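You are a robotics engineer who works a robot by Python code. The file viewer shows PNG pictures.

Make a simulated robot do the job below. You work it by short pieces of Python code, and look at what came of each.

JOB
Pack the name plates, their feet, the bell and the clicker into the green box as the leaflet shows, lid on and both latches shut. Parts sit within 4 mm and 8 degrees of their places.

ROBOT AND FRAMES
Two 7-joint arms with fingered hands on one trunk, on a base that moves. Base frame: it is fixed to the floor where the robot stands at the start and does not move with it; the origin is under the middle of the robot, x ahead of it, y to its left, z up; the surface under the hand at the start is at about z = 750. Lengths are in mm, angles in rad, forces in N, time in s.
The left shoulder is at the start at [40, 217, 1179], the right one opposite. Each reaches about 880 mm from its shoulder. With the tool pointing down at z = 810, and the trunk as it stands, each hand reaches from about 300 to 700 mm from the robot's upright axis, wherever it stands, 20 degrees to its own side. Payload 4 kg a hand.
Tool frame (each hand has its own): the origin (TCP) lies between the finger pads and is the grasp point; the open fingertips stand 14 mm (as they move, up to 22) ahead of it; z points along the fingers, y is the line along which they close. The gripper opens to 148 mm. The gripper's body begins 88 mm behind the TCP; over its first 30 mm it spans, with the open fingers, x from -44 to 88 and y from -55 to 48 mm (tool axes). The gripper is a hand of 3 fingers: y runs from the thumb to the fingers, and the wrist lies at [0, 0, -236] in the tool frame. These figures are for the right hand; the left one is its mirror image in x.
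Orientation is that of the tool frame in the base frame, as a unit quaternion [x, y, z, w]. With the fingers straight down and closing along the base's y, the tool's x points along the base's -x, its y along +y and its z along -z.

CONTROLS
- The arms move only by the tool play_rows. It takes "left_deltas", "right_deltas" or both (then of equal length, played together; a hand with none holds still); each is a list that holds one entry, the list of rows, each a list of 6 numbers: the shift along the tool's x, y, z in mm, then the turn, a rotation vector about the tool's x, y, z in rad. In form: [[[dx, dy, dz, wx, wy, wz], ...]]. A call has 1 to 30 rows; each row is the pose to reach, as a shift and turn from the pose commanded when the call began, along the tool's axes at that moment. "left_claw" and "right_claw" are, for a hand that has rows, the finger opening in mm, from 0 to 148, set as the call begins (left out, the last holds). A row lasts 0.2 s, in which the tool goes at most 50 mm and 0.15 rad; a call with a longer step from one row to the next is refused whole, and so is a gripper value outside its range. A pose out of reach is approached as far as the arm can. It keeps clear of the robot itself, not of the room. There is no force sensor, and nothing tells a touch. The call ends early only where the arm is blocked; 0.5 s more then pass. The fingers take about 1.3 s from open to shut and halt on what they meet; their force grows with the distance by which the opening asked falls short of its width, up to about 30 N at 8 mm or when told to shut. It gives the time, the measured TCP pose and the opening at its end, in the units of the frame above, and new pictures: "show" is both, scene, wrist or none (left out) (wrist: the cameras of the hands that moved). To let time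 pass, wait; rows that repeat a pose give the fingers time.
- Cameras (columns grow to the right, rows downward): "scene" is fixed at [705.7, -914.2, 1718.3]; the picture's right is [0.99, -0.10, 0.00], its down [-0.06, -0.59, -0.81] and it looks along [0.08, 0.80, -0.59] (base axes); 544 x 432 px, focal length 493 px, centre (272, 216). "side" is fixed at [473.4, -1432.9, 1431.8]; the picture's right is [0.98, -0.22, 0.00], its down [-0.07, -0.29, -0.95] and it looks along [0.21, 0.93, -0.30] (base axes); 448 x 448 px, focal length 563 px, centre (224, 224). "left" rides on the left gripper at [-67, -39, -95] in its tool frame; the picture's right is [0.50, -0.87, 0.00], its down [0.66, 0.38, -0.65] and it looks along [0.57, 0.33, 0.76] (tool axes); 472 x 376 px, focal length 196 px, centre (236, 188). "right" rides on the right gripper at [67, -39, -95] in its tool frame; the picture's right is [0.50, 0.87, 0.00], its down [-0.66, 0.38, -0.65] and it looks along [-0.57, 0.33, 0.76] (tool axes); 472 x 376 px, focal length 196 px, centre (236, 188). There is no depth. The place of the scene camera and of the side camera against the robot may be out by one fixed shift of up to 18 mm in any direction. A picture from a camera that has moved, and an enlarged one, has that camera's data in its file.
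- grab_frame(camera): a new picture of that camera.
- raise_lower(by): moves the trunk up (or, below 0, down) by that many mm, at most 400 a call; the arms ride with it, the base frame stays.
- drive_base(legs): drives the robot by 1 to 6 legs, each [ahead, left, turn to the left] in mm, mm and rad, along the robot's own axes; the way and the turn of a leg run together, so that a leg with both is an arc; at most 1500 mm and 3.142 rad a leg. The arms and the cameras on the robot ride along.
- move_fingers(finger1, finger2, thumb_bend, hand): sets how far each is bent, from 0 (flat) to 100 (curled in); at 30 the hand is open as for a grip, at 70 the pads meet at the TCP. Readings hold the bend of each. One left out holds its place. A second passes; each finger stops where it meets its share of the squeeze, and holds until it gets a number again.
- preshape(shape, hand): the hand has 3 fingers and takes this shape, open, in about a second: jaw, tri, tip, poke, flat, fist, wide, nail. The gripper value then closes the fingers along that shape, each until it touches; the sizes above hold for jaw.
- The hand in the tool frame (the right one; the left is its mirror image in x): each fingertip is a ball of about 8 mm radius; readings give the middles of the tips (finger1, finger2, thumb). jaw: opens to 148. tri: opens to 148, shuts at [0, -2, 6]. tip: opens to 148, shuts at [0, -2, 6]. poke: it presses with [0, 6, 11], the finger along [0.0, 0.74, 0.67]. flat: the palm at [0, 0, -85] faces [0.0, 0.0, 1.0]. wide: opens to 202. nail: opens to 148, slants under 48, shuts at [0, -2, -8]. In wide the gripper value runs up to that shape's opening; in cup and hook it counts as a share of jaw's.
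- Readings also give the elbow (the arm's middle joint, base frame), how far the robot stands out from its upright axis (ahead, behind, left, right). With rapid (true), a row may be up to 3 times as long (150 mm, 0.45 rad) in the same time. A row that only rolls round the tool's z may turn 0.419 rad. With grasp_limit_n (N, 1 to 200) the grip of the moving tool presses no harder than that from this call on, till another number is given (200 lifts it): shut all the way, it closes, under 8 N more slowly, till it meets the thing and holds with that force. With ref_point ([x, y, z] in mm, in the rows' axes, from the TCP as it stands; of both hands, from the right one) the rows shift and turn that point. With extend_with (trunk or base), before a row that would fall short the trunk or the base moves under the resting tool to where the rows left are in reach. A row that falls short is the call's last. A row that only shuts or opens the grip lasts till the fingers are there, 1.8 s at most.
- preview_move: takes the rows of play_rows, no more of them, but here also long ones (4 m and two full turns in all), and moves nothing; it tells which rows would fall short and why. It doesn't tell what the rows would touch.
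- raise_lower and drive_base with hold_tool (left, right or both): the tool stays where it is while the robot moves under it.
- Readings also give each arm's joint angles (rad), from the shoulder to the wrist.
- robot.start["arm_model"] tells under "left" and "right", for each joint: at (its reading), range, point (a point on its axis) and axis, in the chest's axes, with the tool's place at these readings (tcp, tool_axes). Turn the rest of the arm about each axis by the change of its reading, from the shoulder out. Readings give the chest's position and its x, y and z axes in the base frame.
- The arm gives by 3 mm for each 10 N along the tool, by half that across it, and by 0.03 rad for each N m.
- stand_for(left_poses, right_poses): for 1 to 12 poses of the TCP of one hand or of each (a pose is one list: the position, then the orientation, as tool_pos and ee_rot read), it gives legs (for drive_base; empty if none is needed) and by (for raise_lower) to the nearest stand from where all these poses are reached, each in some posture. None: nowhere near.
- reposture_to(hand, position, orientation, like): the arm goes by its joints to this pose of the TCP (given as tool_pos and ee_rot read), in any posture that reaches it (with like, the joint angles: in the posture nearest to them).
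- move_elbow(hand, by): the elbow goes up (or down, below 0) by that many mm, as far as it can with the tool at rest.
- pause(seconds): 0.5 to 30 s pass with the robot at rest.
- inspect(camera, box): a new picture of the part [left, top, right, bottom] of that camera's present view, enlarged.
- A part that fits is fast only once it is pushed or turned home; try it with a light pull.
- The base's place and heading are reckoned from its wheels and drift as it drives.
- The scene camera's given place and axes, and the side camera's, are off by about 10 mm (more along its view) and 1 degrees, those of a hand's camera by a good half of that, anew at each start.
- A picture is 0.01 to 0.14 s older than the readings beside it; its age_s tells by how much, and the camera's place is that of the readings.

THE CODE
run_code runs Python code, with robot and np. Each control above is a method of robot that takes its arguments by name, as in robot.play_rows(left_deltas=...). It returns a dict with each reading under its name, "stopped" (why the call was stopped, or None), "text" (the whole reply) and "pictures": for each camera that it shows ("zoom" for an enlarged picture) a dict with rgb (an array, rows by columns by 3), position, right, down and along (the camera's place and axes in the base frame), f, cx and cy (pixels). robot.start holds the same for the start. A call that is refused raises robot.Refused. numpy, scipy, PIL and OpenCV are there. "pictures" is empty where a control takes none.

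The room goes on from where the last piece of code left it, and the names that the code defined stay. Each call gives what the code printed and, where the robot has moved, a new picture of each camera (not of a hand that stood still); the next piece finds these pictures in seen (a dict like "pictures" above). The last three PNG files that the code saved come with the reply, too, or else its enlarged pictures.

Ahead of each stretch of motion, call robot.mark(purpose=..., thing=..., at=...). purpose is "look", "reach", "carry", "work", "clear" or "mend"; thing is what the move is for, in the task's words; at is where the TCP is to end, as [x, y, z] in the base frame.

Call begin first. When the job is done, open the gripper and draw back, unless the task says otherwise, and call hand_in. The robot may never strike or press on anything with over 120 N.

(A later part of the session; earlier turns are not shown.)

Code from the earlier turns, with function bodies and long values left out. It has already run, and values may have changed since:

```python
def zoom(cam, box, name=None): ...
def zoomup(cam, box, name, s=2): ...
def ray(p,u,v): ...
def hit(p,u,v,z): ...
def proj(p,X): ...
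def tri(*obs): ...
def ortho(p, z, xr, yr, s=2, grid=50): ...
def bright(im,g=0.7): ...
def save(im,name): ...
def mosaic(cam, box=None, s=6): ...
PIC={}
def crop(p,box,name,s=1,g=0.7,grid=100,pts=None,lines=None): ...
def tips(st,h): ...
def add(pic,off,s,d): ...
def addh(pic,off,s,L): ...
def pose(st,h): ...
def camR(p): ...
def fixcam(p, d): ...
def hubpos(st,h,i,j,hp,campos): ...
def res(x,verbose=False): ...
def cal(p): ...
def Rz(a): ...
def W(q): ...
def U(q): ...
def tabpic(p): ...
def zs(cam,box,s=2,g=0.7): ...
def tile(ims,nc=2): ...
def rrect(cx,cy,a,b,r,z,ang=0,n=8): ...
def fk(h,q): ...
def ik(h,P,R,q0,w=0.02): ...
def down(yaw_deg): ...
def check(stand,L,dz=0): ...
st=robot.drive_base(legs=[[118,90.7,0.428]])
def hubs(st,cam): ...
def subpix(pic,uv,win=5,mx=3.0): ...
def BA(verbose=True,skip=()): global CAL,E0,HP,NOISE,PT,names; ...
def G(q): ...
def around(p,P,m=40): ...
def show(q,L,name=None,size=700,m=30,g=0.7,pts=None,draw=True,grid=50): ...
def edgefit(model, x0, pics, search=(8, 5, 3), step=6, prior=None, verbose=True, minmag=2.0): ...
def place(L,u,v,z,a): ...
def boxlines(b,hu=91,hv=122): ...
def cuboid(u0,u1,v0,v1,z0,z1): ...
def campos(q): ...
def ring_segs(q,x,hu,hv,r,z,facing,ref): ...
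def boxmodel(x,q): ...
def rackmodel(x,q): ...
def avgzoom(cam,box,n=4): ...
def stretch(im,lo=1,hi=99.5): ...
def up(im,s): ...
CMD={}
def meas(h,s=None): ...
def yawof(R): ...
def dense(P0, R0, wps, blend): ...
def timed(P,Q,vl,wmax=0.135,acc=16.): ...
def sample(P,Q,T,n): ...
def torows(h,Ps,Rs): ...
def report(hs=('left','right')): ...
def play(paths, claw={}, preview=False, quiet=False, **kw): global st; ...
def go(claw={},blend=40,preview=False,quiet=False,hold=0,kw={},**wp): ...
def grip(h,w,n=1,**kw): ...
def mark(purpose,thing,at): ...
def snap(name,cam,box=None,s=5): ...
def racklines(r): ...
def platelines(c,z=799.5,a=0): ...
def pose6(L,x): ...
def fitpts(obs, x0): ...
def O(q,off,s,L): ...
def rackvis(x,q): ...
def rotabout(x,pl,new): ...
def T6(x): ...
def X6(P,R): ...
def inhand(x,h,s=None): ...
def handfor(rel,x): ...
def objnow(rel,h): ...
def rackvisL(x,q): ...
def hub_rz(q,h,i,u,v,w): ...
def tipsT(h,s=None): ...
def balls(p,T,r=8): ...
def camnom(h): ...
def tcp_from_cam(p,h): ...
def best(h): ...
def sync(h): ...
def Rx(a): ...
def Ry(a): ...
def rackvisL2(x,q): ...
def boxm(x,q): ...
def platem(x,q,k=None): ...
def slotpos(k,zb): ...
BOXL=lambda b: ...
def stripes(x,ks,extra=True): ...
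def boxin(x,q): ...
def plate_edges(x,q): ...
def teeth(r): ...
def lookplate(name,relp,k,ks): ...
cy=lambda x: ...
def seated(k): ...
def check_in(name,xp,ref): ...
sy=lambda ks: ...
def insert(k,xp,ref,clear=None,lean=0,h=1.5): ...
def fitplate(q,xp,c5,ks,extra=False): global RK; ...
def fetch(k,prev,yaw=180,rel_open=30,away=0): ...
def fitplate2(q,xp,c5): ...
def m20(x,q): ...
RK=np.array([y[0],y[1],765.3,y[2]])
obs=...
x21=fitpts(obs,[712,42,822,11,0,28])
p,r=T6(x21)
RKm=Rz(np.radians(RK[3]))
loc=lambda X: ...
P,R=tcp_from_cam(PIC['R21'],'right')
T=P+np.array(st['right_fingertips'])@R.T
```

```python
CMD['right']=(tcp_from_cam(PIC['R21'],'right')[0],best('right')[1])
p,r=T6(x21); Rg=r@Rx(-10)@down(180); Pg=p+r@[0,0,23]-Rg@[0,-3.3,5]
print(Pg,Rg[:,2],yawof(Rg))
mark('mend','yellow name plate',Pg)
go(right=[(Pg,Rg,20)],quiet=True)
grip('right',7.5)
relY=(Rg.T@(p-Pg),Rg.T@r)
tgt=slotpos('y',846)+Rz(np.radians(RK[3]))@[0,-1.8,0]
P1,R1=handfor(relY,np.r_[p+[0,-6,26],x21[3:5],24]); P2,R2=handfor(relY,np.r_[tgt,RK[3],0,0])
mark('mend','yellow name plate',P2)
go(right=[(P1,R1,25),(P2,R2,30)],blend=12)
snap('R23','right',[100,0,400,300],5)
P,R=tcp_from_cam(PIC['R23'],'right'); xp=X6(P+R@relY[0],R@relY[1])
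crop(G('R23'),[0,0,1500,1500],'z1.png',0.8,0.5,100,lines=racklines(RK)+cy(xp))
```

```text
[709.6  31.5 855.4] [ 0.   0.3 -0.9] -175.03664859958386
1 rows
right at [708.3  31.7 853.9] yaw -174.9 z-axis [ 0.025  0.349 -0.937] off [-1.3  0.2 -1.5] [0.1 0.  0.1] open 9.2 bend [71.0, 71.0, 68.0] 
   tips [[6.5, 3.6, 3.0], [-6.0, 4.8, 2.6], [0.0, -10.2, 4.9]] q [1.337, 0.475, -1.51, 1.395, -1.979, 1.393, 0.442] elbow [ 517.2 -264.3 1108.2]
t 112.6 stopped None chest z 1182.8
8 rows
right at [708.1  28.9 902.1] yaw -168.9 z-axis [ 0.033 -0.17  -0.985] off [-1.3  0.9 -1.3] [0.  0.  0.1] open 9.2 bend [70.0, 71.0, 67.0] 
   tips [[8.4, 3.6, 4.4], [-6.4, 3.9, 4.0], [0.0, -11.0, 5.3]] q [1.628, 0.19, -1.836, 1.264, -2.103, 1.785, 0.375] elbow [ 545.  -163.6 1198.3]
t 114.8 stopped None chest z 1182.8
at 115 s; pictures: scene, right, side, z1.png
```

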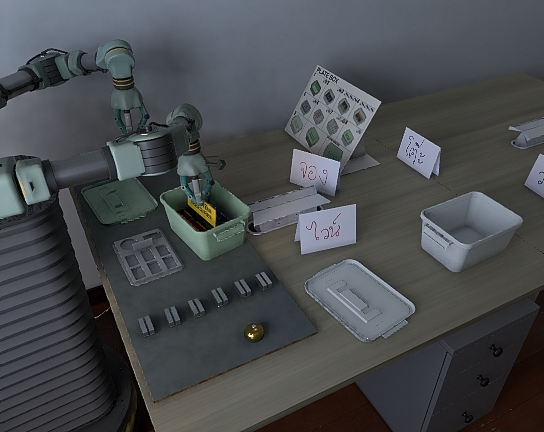

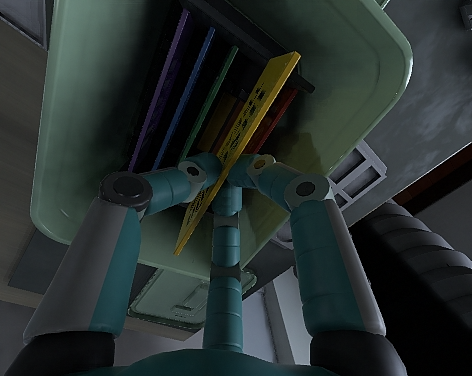

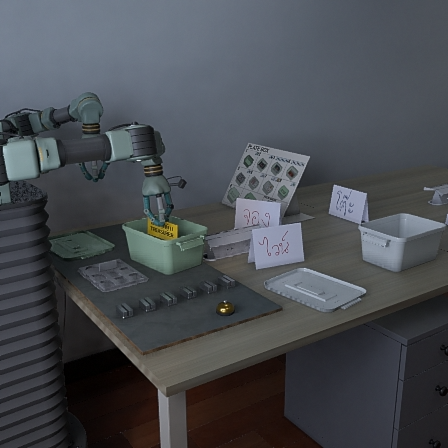

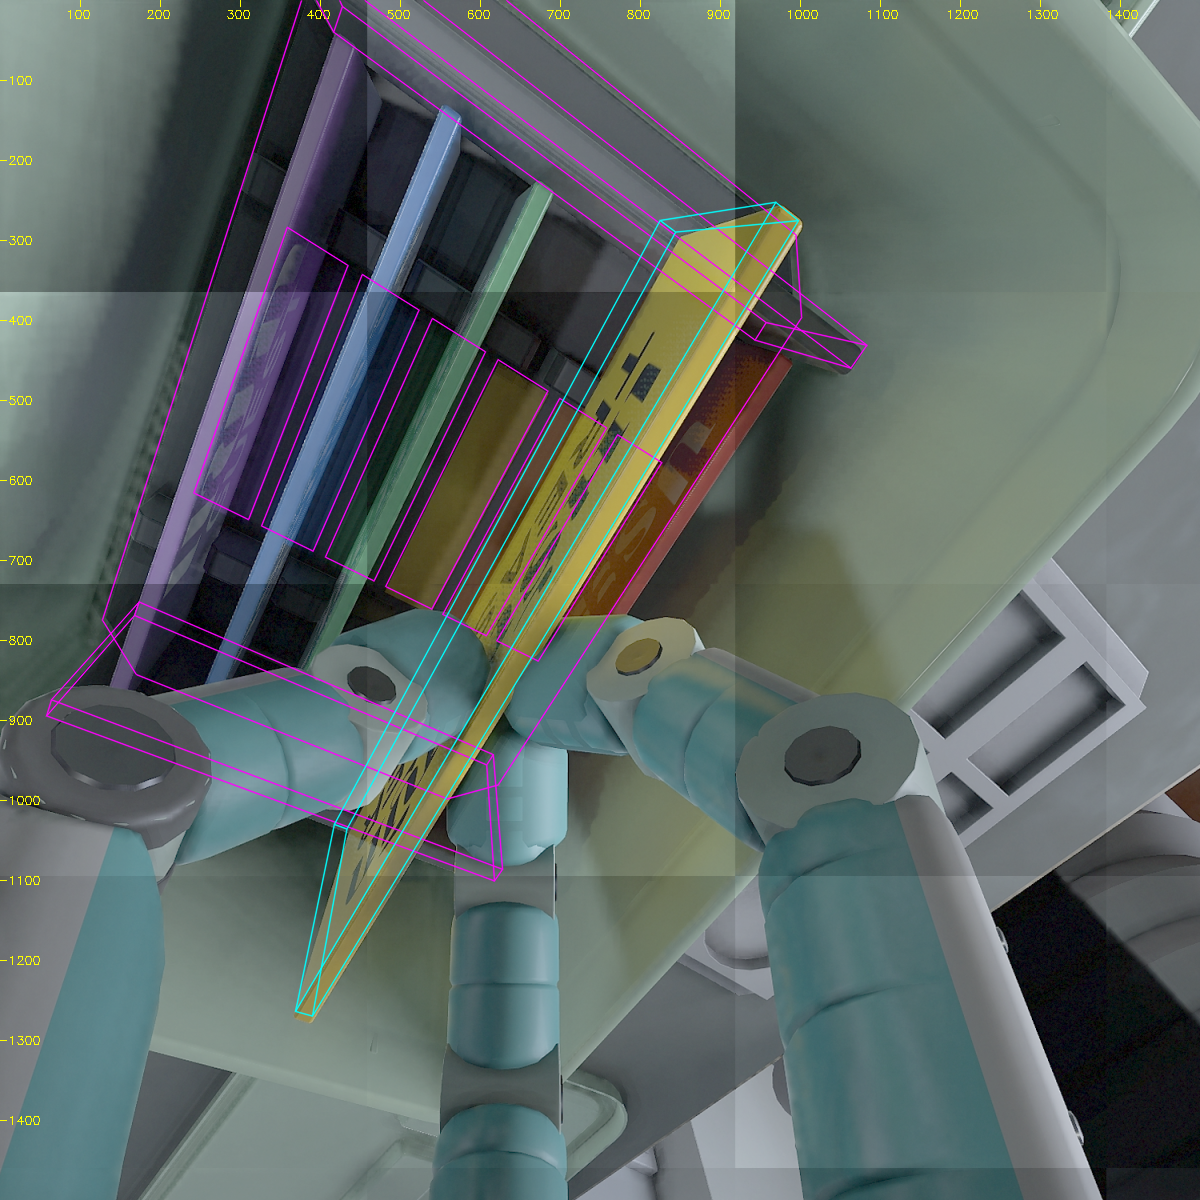

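```python
xp23=fitplate2('R23',xp,[(803,226),(781,208),(676,237),(295,1017),(311,1023)])
def m23(x,q):
    r=[x[0],x[1],765.3,x[2]]
    return stripes(r,[2],False)+place([np.array([[10,-82,65.5],[55,-82,65.5]])],*r)
y=edgefit(m23,RK[[0,1,3]],['R23'],search=(7,4,3),step=5,prior=[2,2,0.5]); RK=np.array([y[0],y[1],765.3,y[2]])
RKm=Rz(np.radians(RK[3]))
crop(G('R23'),[400,0,1100,620],'z1.png',1.8,0.45,50,lines=racklines(RK)+cy(xp23))
snap('S23','scene',[155,170,260,265],6)
crop(G('S23'),[130,100,420,360],'z2.png',3.5,0.45,50,lines=racklines(RK+[1.5,2.5,0,0])[:6]+cy(xp23+[1.5,2.5,0,0,0,0]))
print(loc(pose6([[[0,-74.2,-29.5],[0,74.2,-29.5],[0,74.2,29.5],[0,-74.2,29.5]]],xp23)[0]))
```

```text
pose [709.4  27.9 874.8  11.    3.    0.5] res [ 0. -0. -0.  0. -0.  0. -0.  0.  0. -0.]
fit [709.5   27.77 876.2   11.09   3.77   0.26] [('R23', 254, 256, 0.17)]
fit [721.56  32.21  10.86] [('R23', 152, 178, 0.11)]
[[-14.4 -76.2  78.1]
 [-14.9  72.2  78.8]
 [-11.   72.  137.7]
 [-10.5 -76.4 137. ]]
at 115 s; pictures: z1.png, z2.png
```

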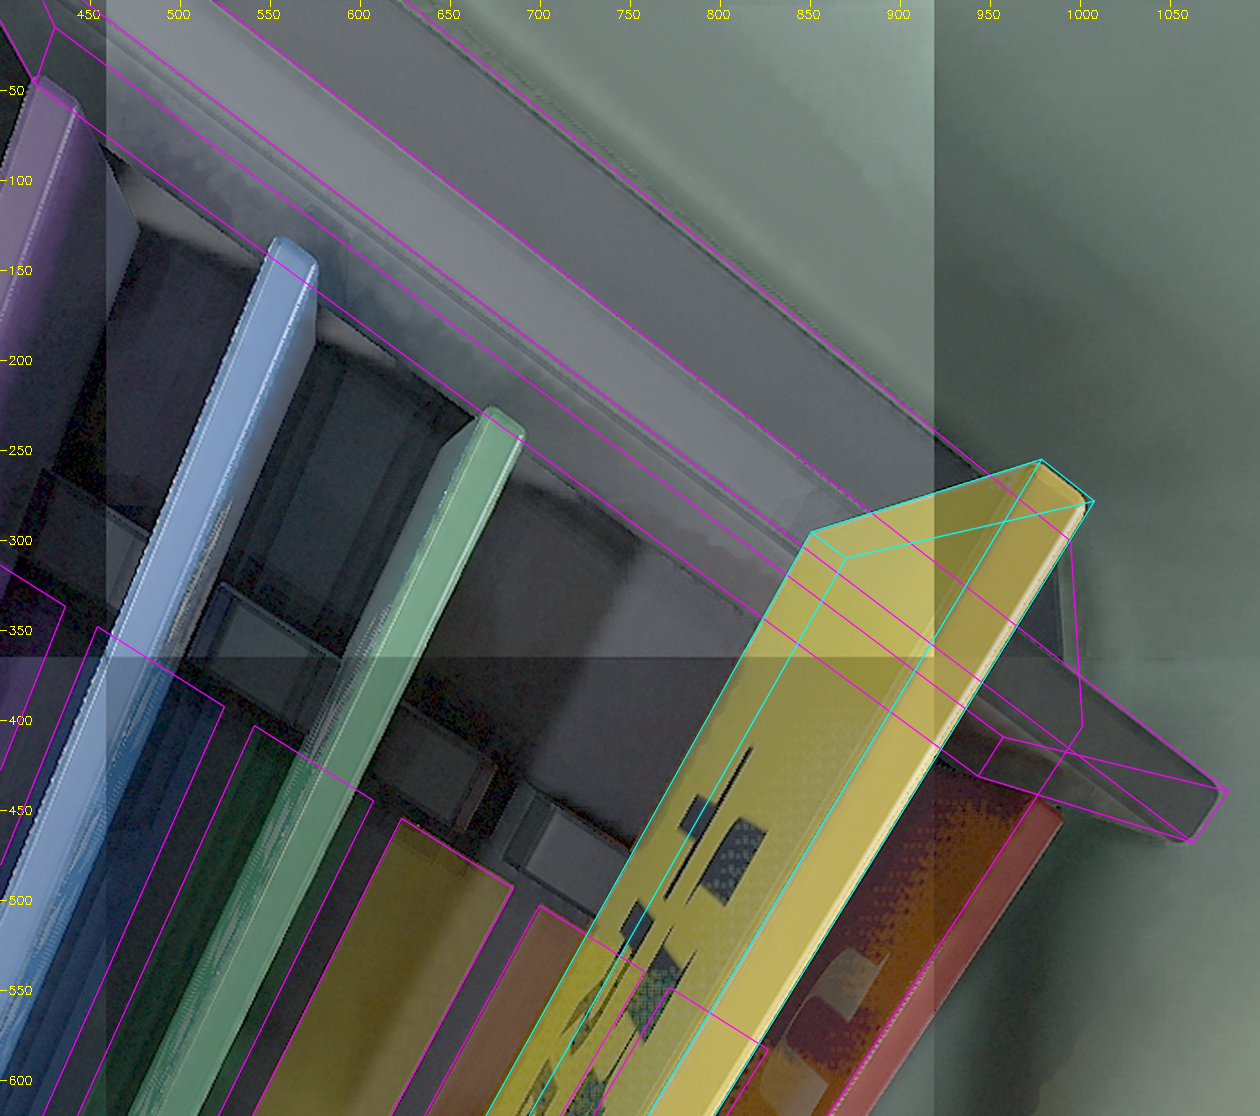

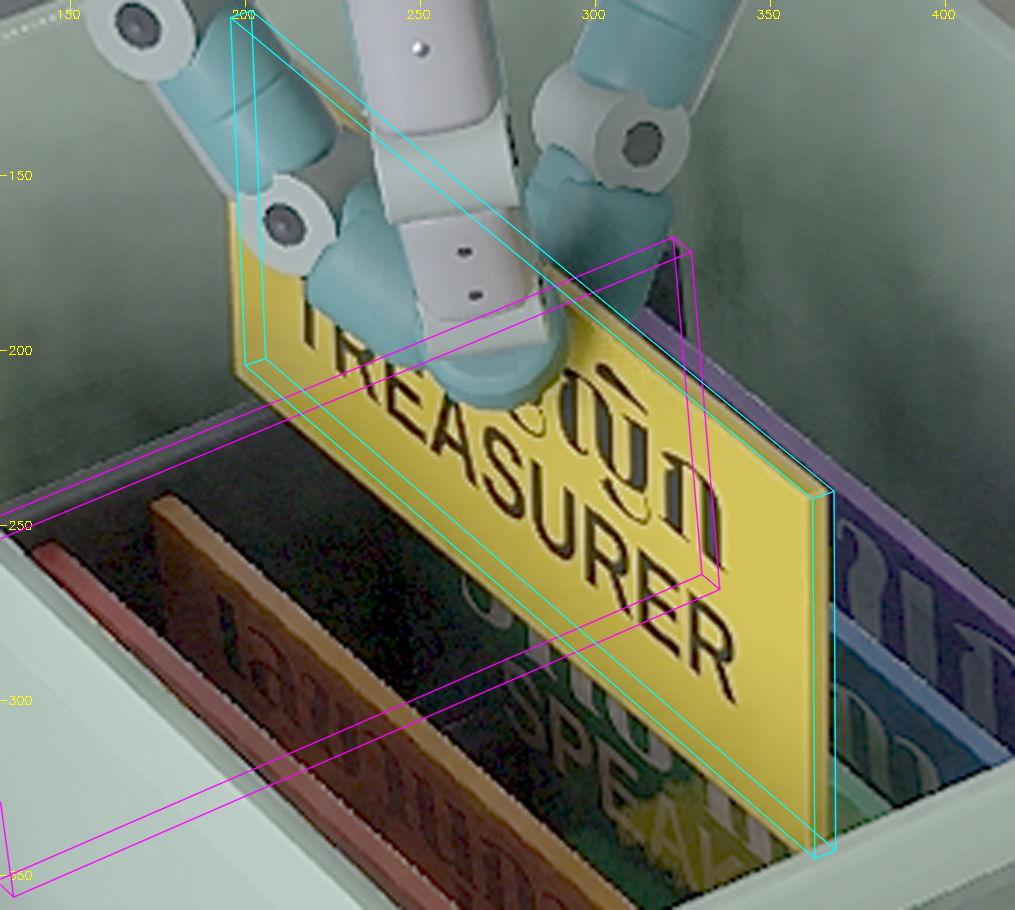

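```python
wp=insert('y',xp23,'R23',clear=8)
CMD['right']=(tcp_from_cam(PIC['R23'],'right')[0],CMD['right'][1])
wp[0]=(wp[0][0]+[0,-0.3,-4],wp[0][1],8)
mark('mend','yellow name plate',wp[0][0])
go(right=wp[:1])
snap('R24','right',[100,0,400,300],5)
P0,R0=tcp_from_cam(PIC['R23'],'right'); P1,R1=tcp_from_cam(PIC['R24'],'right')
p,r=T6(xp23); xp24=X6(P1+R1@R0.T@(p-P0),R1@R0.T@r)
xp24=edgefit(plate_edges,xp24,['R24'],search=(5,3),prior=[2,2,1.5,2,3,2])
y=edgefit(m23,RK[[0,1,3]],['R24'],search=(8,4,3),step=5,prior=[2,2,0.5]); RK=np.array([y[0],y[1],765.3,y[2]]); RKm=Rz(np.radians(RK[3]))
print(loc(pose6([[[0,-74.2,-29.5],[0,74.2,-29.5],[0,74.2,29.5],[0,-74.2,29.5]]],xp24)[0]))
crop(G('R24'),[0,0,1500,1500],'z1.png',0.8,0.5,100,lines=racklines(RK)+cy(xp24))
```

```text
shift [4.2 2.8] turn [ 0.5 -3.8 -0.2] dz -61.8 release height 17.4 tips over bottom [51.9 49.6 50.5]
4 rows
right at [708.4  30.1 893.4] yaw -169.1 z-axis [ 0.098 -0.159 -0.982] off [-0.3 -0.1  0.7] [ 0.2 -0.1 -0.1] open 10.1 bend [70.0, 71.0, 67.0] 
   tips [[8.4, 3.6, 4.4], [-6.6, 5.3, 3.5], [0.0, -11.0, 5.3]] q [1.611, 0.213, -1.831, 1.342, -2.164, 1.735, 0.482] elbow [ 547.4 -170.9 1192.3]
t 116.3 stopped None chest z 1182.8
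fit [710.81  29.65 867.87  10.68  -0.27   0.34] [('R24', 256, 256, 0.17)]
fit [721.41  31.24  10.78] [('R24', 154, 180, 0.54)]
[[-10.7 -73.6  69.6]
 [-10.4  74.8  70.5]
 [-10.7  74.4 129.5]
 [-11.  -73.9 128.6]]
at 116 s; pictures: scene, right, side, z1.png
```

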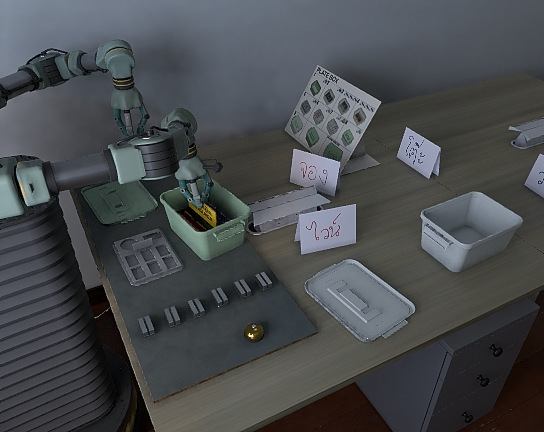

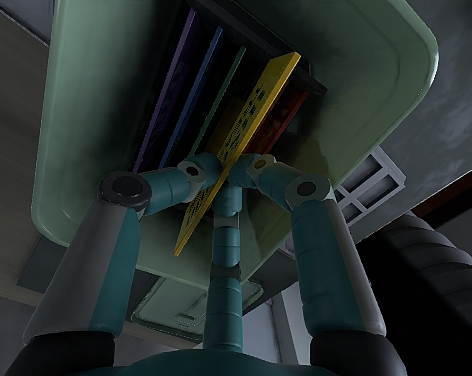

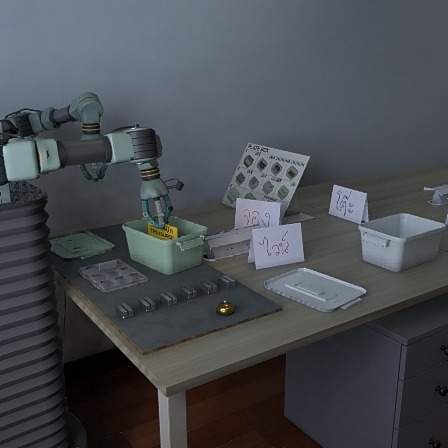

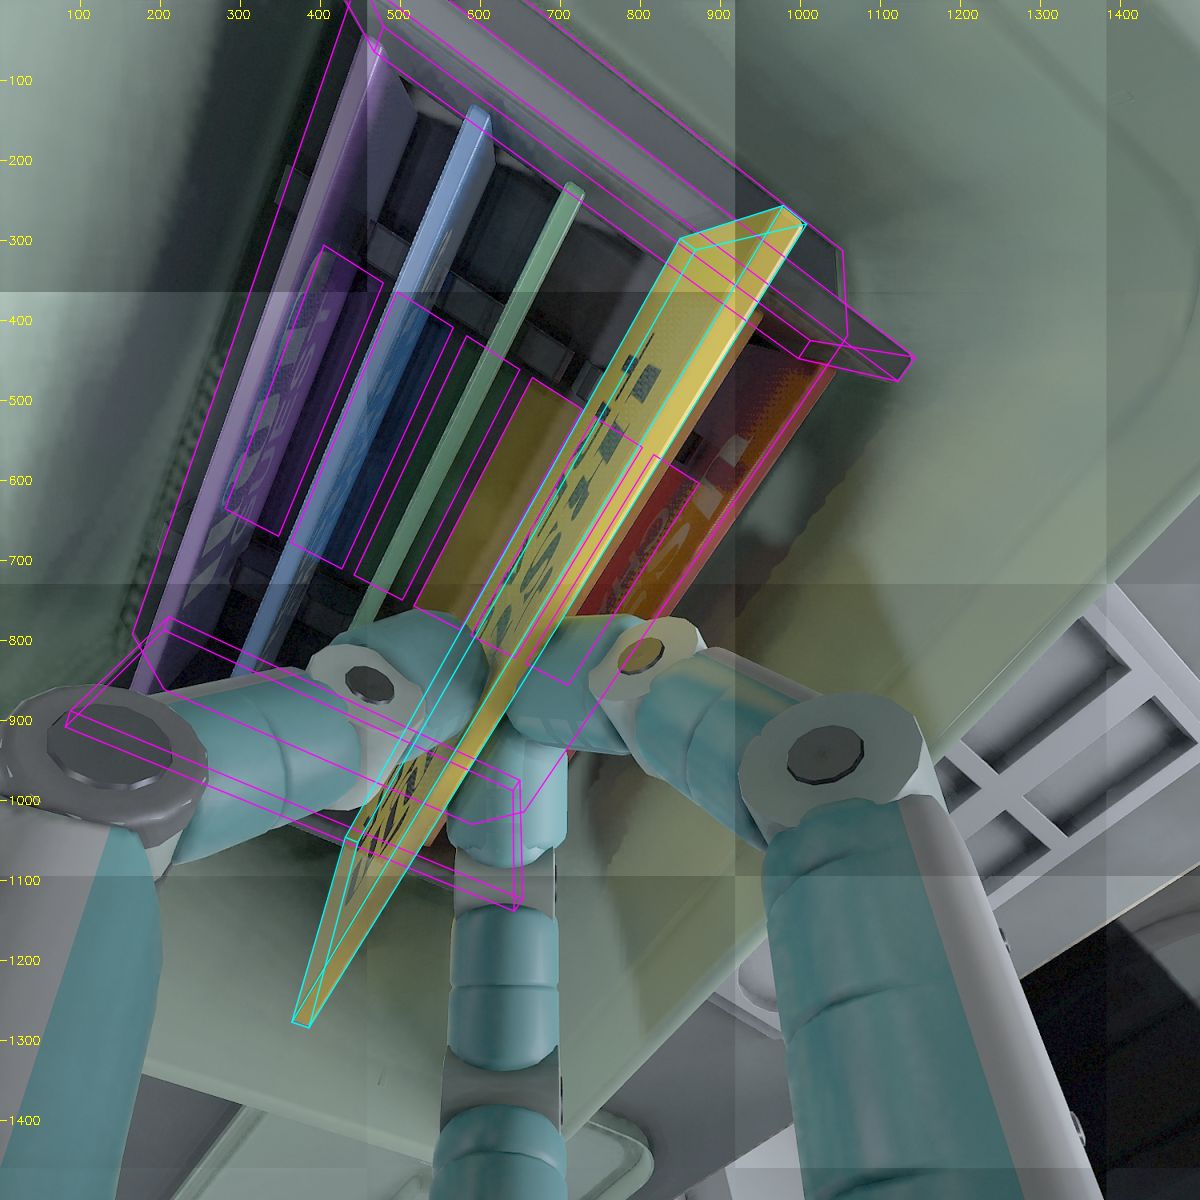

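```python
P,R=CMD['right']; d=RKm@[0.6,-0.9,0]
wp=[(P+d+[0,0,-3],R,5),(P+d+[0,0,-16],R,6),(P+d+[0,0,-42],R,12),(P+d+[0,0,-55],R,7)]
mark('carry','yellow name plate',wp[-1][0])
go(right=wp,blend=0)
x=check_in('R25',xp24,'R24'); print('bottom',loc(x[:3]+T6(x)[1]@[0,0,-29.5]))
```

```text
8 rows
right at [709.7  30.4 838.7] yaw -168.9 z-axis [ 0.097 -0.158 -0.983] off [0.3 1.  1. ] [0.3 0.  0. ] open 9.0 bend [70.0, 71.0, 67.0] 
   tips [[8.4, 3.6, 4.4], [-7.5, 3.8, 4.1], [0.0, -11.0, 5.3]] q [1.511, 0.195, -1.85, 1.288, -2.204, 1.655, 0.51] elbow [ 546.6 -164.9 1154.8]
t 118.5 stopped None chest z 1182.8
[712.3  29.6 812.6  10.9  -0.2   0.4]
bottom [[-9.1  0.3 14.8]]
at 119 s; pictures: scene, right, side, z1.png
```

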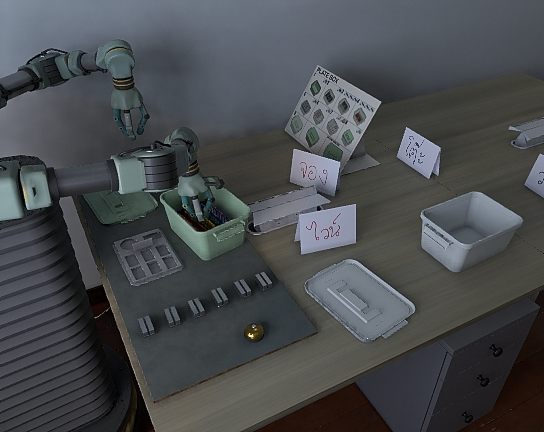

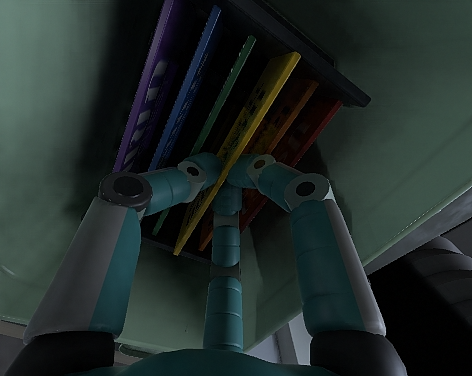

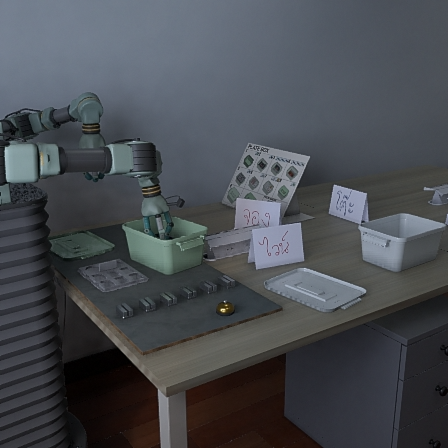

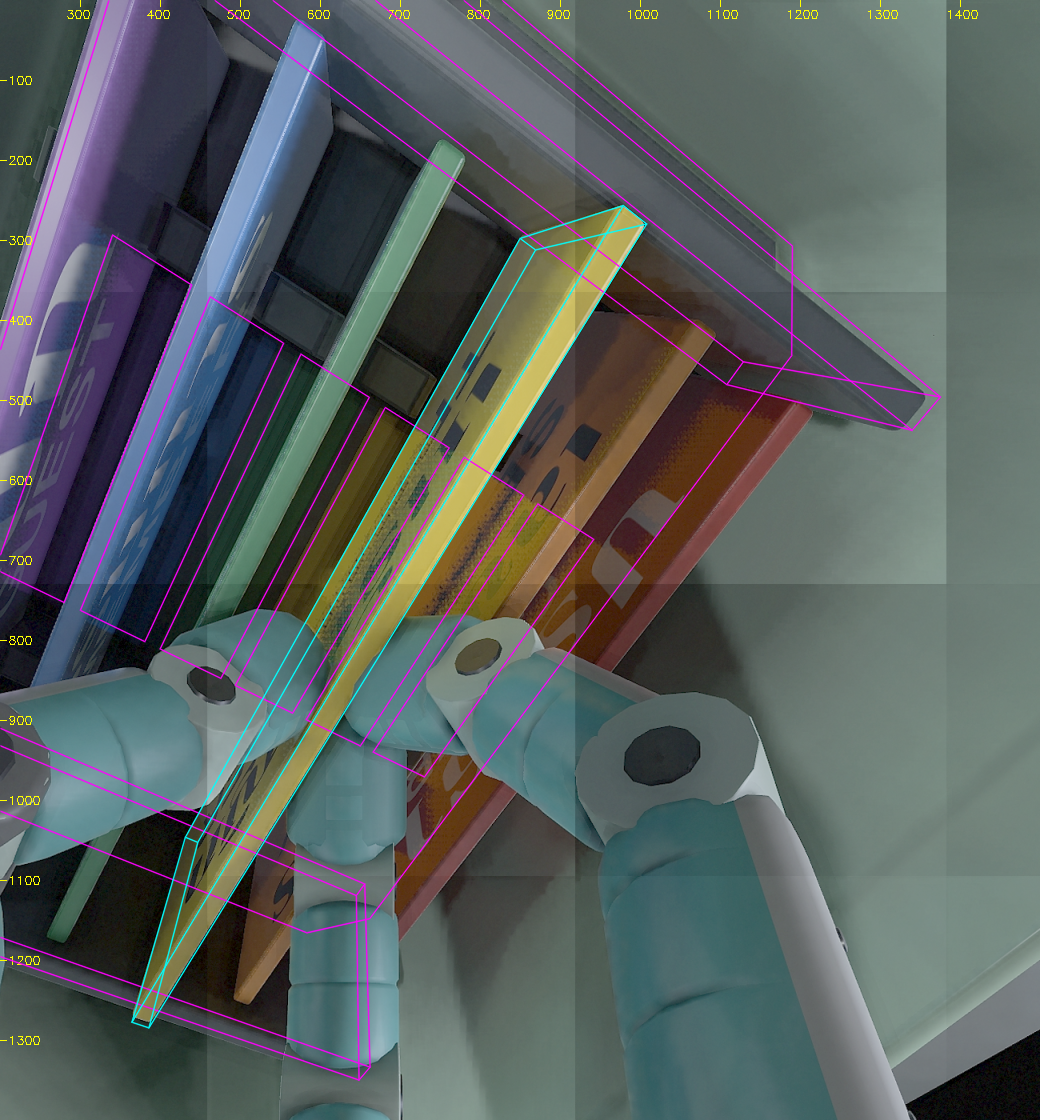

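```python
mark('clear','yellow name plate',CMD['right'][0]+[0,0,85])
grip('right',19,quiet=True)
TP=dict(pu=45.7,pv=59.9,v0=-63.5,hu=15,hv=26.1,cu=42,cv=73.2,chu=26.2,chv=15.9,bu=-42,bv=73.2,br=27,ou=69.2,ov=101,BU=76,BV=108,ch=13,hv0=38,hl=32,ht=3,hh=27)
def rect(u,v,a,b,z): return np.array([[u-a,v-b,z],[u+a,v-b,z],[u+a,v+b,z],[u-a,v+b,z],[u-a,v-b,z]],float)
def circ(u,v,r,z,n=17): t=np.linspace(0,2*np.pi,n); return np.stack([u+r*np.cos(t),v+r*np.sin(t),z+0*t],1)
def traytop(t):
    L=[rect((i-1)*t['pu'],t['v0']+j*t['pv'],t['hu'],t['hv'],0) for i in range(3) for j in range(2)]
    return L+[rect(t['cu'],t['cv'],t['chu'],t['chv'],0),circ(t['bu'],t['bv'],t['br'],0)]
def traylines(t):
    U_,V_,c=t['BU'],t['BV'],t['ch']
    base=np.array([[-U_,-V_+c,0],[-U_,V_-c,0],[-U_+c,V_,0],[U_-c,V_,0],[U_,V_-c,0],[U_,-V_+c,0],[U_-c,-V_,0],[-U_+c,-V_,0],[-U_,-V_+c,0]],float)+[0,0,t.get('bz',-7)]
    return traytop(t)+[rect(0,0,t['ou'],t['ov'],0),base]+cuboid(-t['hl'],t['hl'],t['hv0']-t['ht'],t['hv0']+t['ht'],0,t['hh'])
keys=['pu','pv','v0','hu','hv','cu','cv','chu','chv','bu','bv','br','ou','ov']
def tm(x,q):
    t=dict(TP); t.update(zip(keys,x[4:])); return place(traytop(t)+[rect(0,0,t['ou'],t['ov'],0)],*x[:4])
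xt=edgefit(tm,[531,23.5,771,1.9]+[TP[k] for k in keys],['R1','S0','L0','R0'],search=(10,6,4,3),step=6,prior=[5,5,2,1]+[3]*len(keys))
TP.update(zip(keys,xt[4:])); print({k:round(float(v),1) for k,v in TP.items()})
L=place(traylines(TP),*xt[:4])
save(tile([show(q,L,size=800,m=20) for q in ['R1','S0','D0','L0']]),'z1.png')
```

```text
fit [530.66  22.03 771.28   1.79  45.73  59.63 -62.97  15.15  26.04  41.69  72.3   27.98  16.13 -42.18  75.11  28.92  69.6  102.96] [('R1', 792, 915, 0.19), ('S0', 510, 543, 0.21), ('L0', 416, 980, 0.15), ('R0', 376, 492, 0.25)]
{'pu': 45.7, 'pv': 59.6, 'v0': -63.0, 'hu': 15.2, 'hv': 26.0, 'cu': 41.7, 'cv': 72.3, 'chu': 28.0, 'chv': 16.1, 'bu': -42.2, 'bv': 75.1, 'br': 28.9, 'ou': 69.6, 'ov': 103.0, 'BU': 76.0, 'BV': 108.0, 'ch': 13.0, 'hv0': 38.0, 'hl': 32.0, 'ht': 3.0, 'hh': 27.0}
at 120 s; pictures: scene, right, side, z1.png
```

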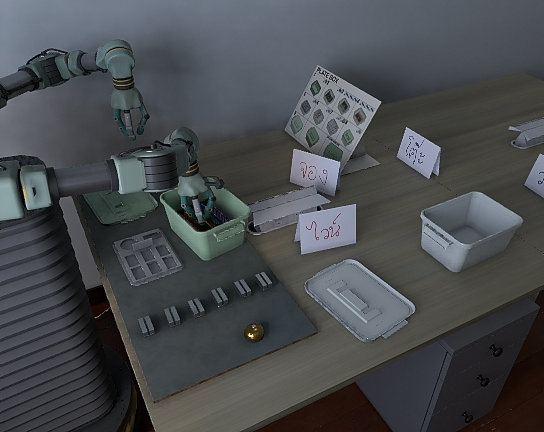

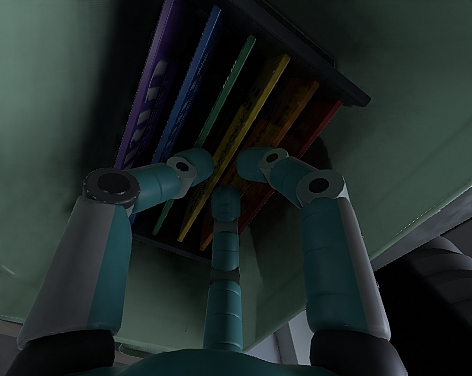

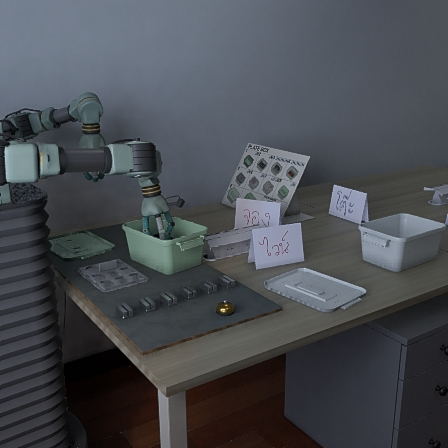

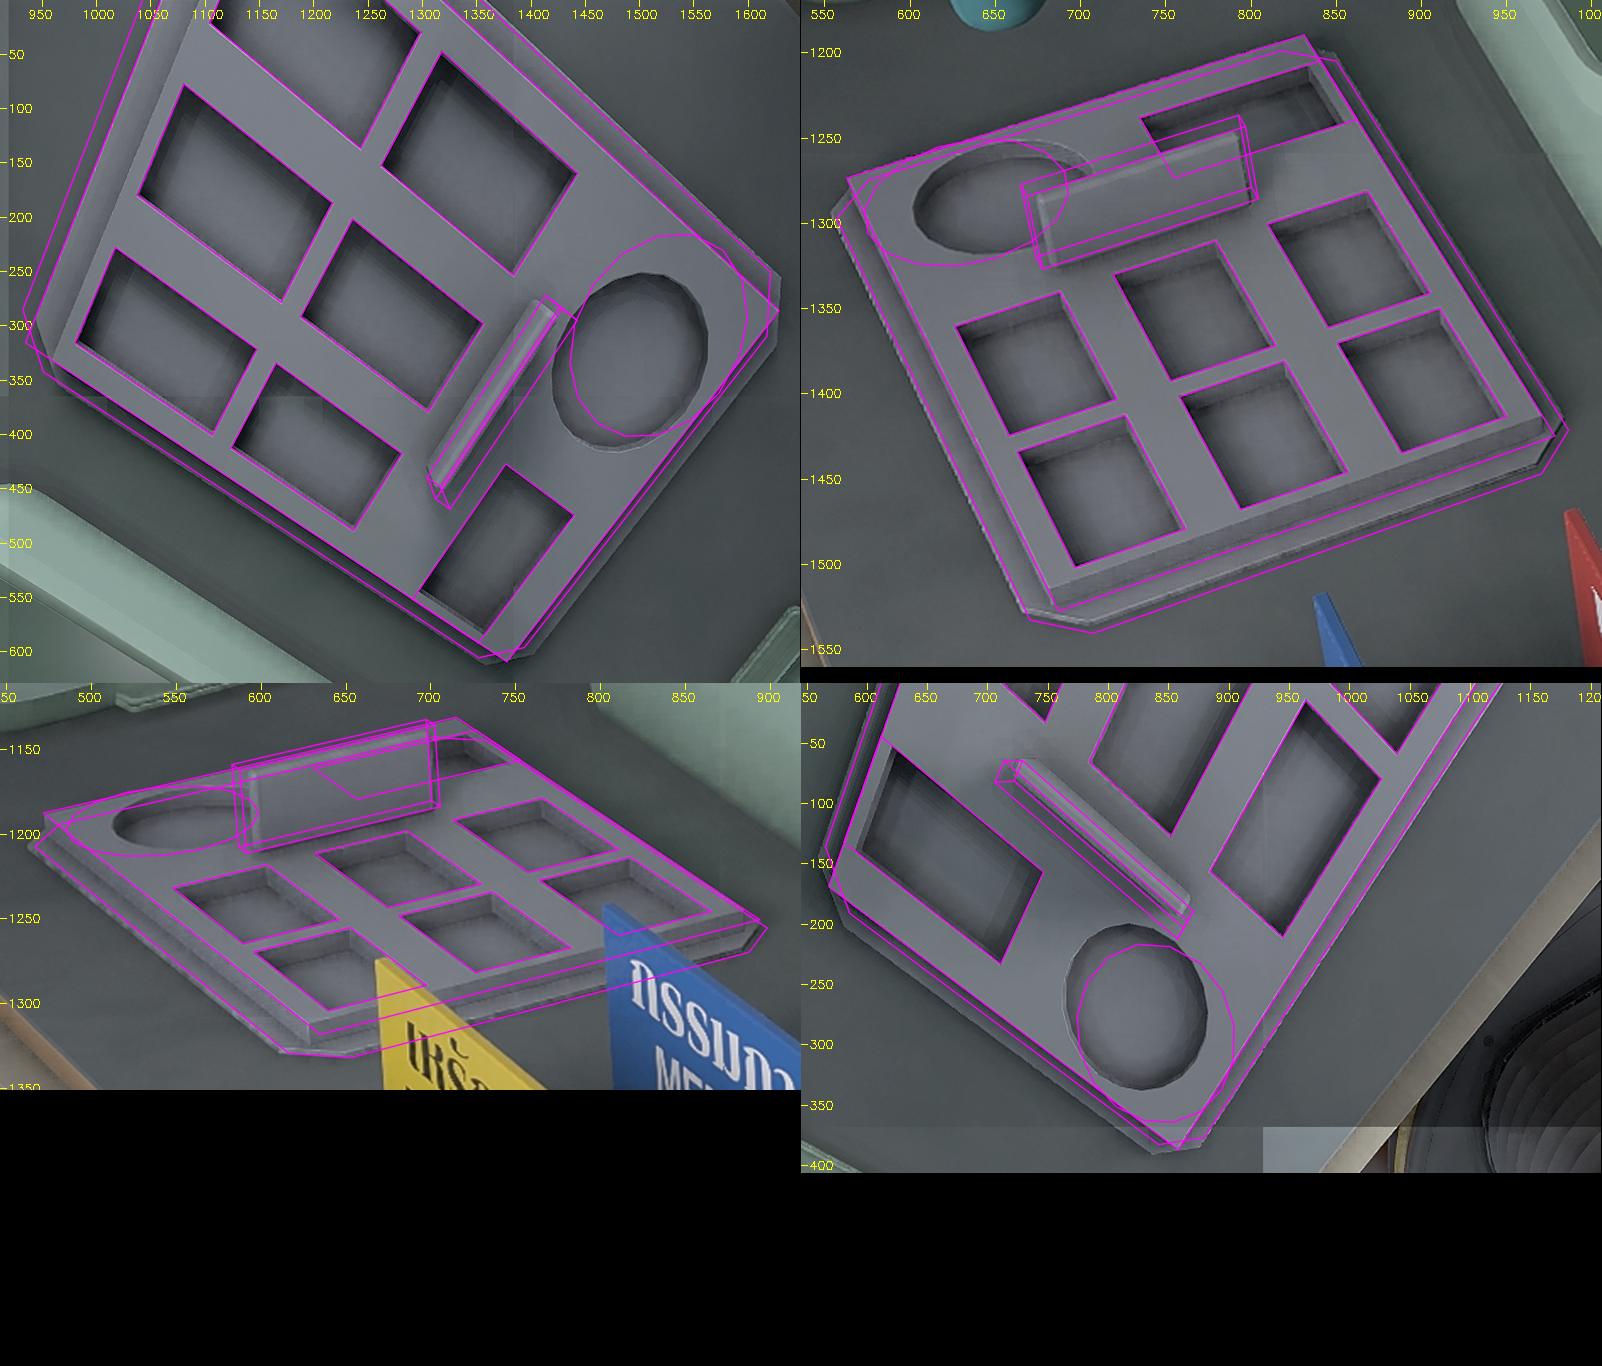

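```python
TP.update(v0=-66,cu=39,cv=69.3,chu=25.7,bu=-32,bv=69.3,br=26.5,ov=100,BU=76.5,BV=107.5,hv0=34,hl=30,ht=2.5,hh=25,bz=-7)
keys=['pu','pv','v0','hu','hv','cu','cv','chu','chv','bu','bv','br','ou','ov','BU','BV','ch','hv0','hl','hh']
def tm(x,q):
    t=dict(TP); t.update(zip(keys,x[4:])); L=traylines(t)[:10]
    if q in('S0','D0'): L+=[np.array([[-t['hl']+2,t['hv0']+t['ht'],t['hh']],[t['hl']-2,t['hv0']+t['ht'],t['hh']]]),np.array([[-t['hl']+2,t['hv0']-t['ht'],0],[t['hl']-2,t['hv0']-t['ht'],0]]),np.array([[-t['hl'],t['hv0'],3],[-t['hl'],t['hv0'],22]]),np.array([[t['hl'],t['hv0'],3],[t['hl'],t['hv0'],22]])]
    return place(L,*x[:4])
xt=edgefit(tm,[530.6,25,771.3,1.8]+[TP[k] for k in keys],['R1','S0','L0','R0','D0'],search=(7,5,3),step=6,prior=[5,5,2,1]+[3]*len(keys))
TP.update(zip(keys,xt[4:])); print({k:round(float(v),1) for k,v in TP.items()})
L=place(traylines(TP),*xt[:4])
save(tile([show(q,L,size=800,m=20) for q in ['R1','S0','D0','L0']]),'z1.png')
```

```text
fit [530.54  26.74 771.07   1.79  45.75  59.63 -67.65  15.16  26.04  39.08  67.65  25.37  16.15 -31.91  67.53  26.18  69.64  98.31  77.03 108.22  13.82  32.02
  29.36  25.88] [('R1', 1048, 1177, 0.21), ('S0', 739, 770, 0.25), ('L0', 574, 1243, 0.18), ('R0', 516, 657, 0.39), ('D0', 593, 633, 0.43)]
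{'pu': 45.8, 'pv': 59.6, 'v0': -67.6, 'hu': 15.2, 'hv': 26.0, 'cu': 39.1, 'cv': 67.7, 'chu': 25.4, 'chv': 16.1, 'bu': -31.9, 'bv': 67.5, 'br': 26.2, 'ou': 69.6, 'ov': 98.3, 'BU': 77.0, 'BV': 108.2, 'ch': 13.8, 'hv0': 32.0, 'hl': 29.4, 'ht': 2.5, 'hh': 25.9, 'bz': -7.0}
at 120 s; pictures: z1.png
```

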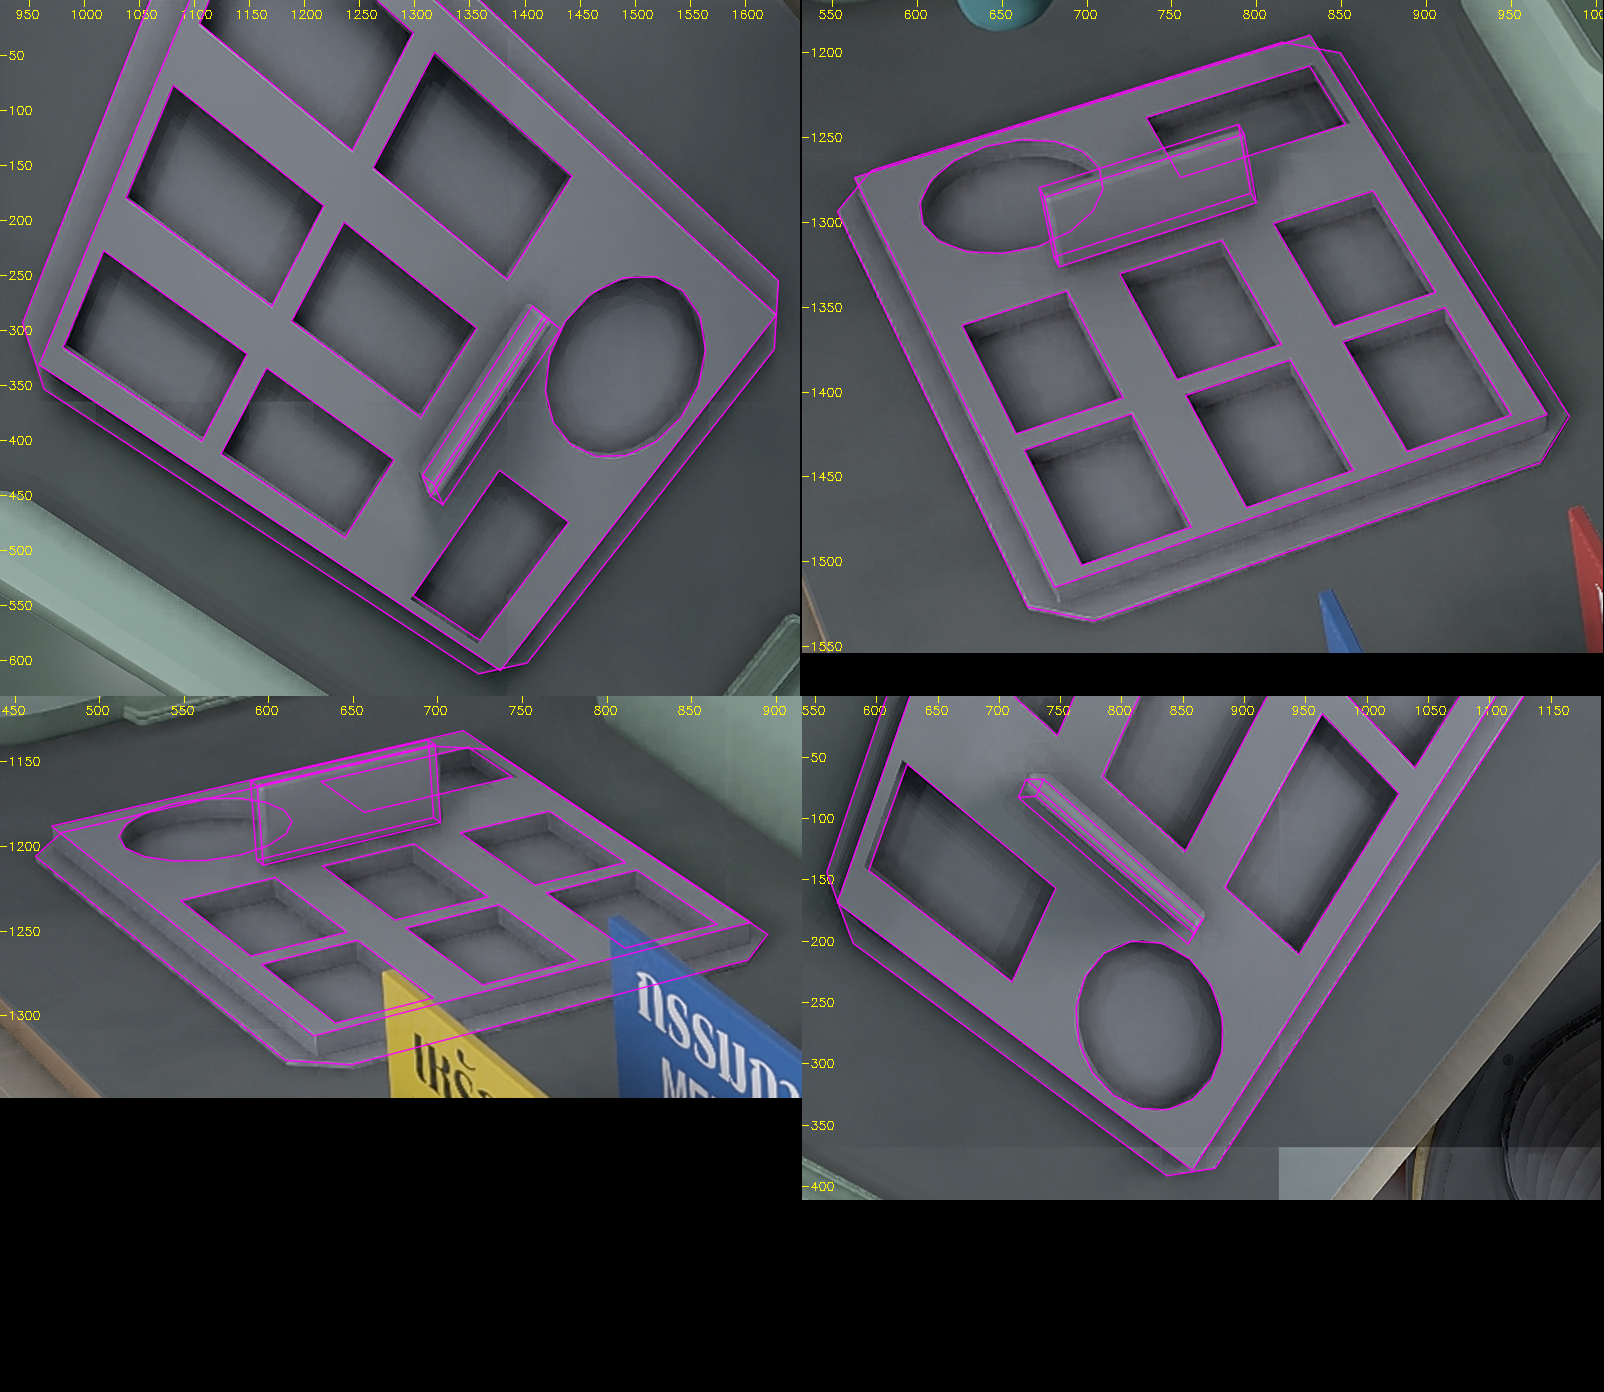

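```python
sync('right'); P,R=CMD['right']
Rg=down(271.8); Pg=np.array([529.0,54.6,794.5])
wp=[([P[0]-3,P[1]+5,925],down(200),45),([Pg[0],Pg[1],925],down(262),45),(Pg+[0,0,30],Rg,40),(Pg,Rg,18)]
mark('reach','tray',Pg)
go(right=wp,blend=[30,50,0],claw={'right':32})
snap('R26','right',[60,0,420,280],4)
crop(G('R26'),[0,0,1440,1120],'z1.png',0.8,0.6,100,lines=place(traylines(TP),*xt[:4]))
print(best('right')[0])
```

```text
16 rows
right at [527.8  54.5 795. ] yaw -88.3 z-axis [-0.005 -0.003 -1.   ] off [-1.2 -0.1  0.5] [-0.2  0.3 -0.1] open 34.2 bend [61.0, 61.0, 61.0] 
   tips [[21.4, 12.0, 6.3], [-21.3, 11.8, 5.2], [-0.1, -24.2, 6.0]] q [1.477, 0.297, -1.969, 1.923, -2.225, 1.435, -0.262] elbow [ 540.5 -203.3 1140.3]
t 123.7 stopped None chest z 1182.8
[527.4  55.3 795. ]
at 124 s; pictures: scene, right, side, z1.png
```

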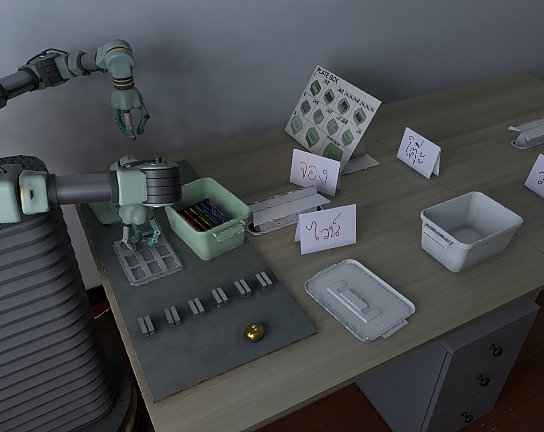

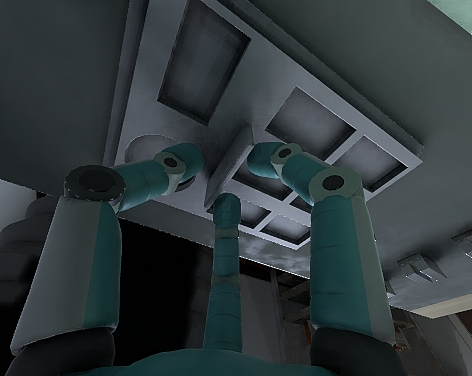

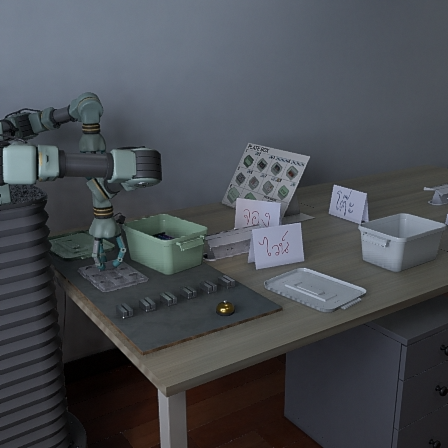

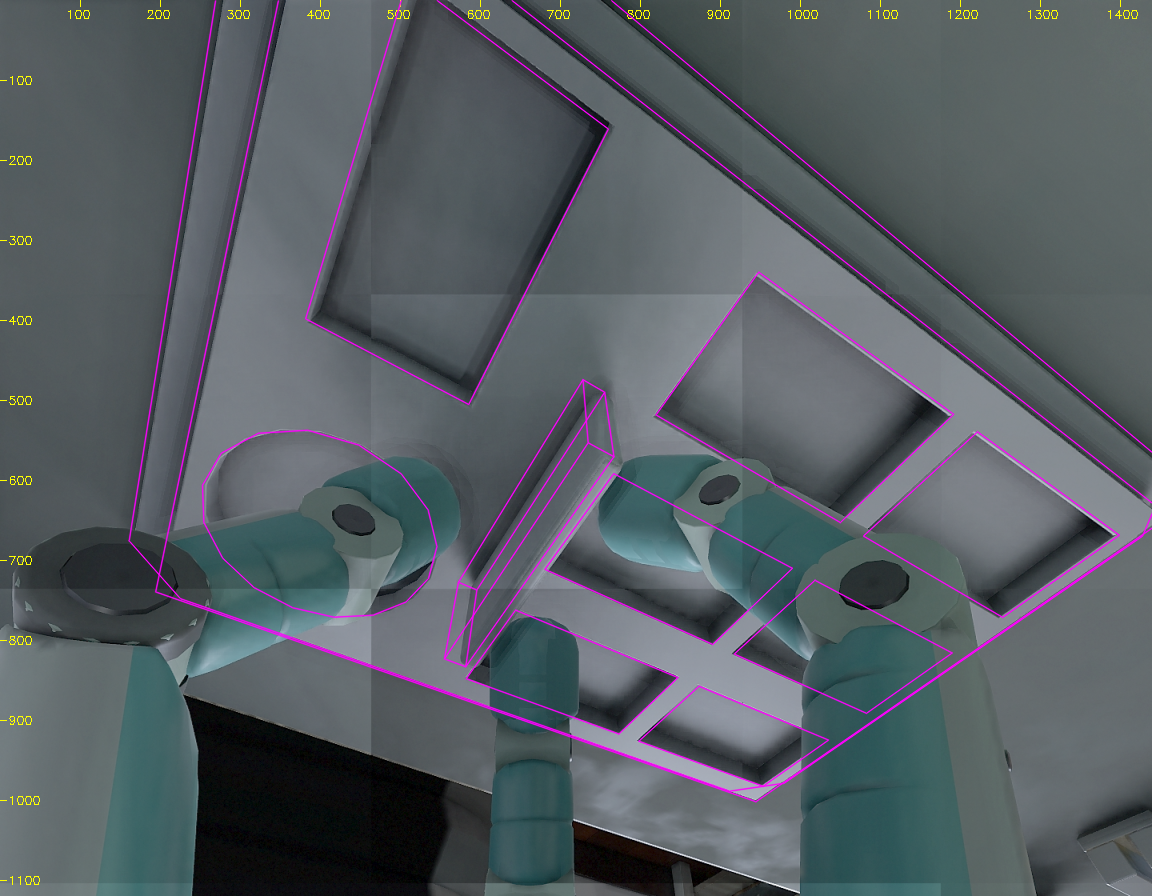

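```python
grip('right',8)
P,R=CMD['right']; P1=P+[-6,0,35]
mark('carry','tray',P1)
go(right=[(P1,R,13)])
snap('R27','right',[60,0,440,280],4)
def traym(x,q): return pose6(traylines(TP)[:10],x)
x0=np.r_[xt[:3]+[-6,0,35],1.8,0,0]; x0=rotabout(x0,[0,32,18],[1.8,0,6])
crop(G('R27'),[0,0,1520,1120],'z1.png',0.8,0.6,100,lines=pose6(traylines(TP),x0))
```

```text
1 rows
right at [526.9  54.8 795.1] yaw -88.4 z-axis [-0.007 -0.003 -1.   ] off [-2.1  0.2  0.6] [-0.2  0.4 -0.2] open 13.2 bend [72.0, 72.0, 67.0] 
   tips [[4.6, 4.2, 2.1], [-5.6, 4.9, 1.9], [-0.4, -11.2, 3.9]] q [1.475, 0.298, -1.969, 1.923, -2.227, 1.433, -0.26] elbow [ 541.5 -203.1 1141.7]
t 125.0 stopped None chest z 1182.8
4 rows
right at [521.4  55.9 831.3] yaw -88.4 z-axis [-0.004 -0.001 -1.   ] off [-1.6  1.3  1.8] [-0.1  0.2 -0.2] open 11.7 bend [71.0, 71.0, 67.0] 
   tips [[6.1, 5.3, 2.5], [-5.6, 4.9, 1.9], [0.3, -10.8, 5.2]] q [1.543, 0.309, -1.932, 1.986, -2.18, 1.478, -0.253] elbow [ 542.  -206.2 1161.7]
t 126.4 stopped None chest z 1182.8
at 126 s; pictures: scene, right, side, z1.png
```

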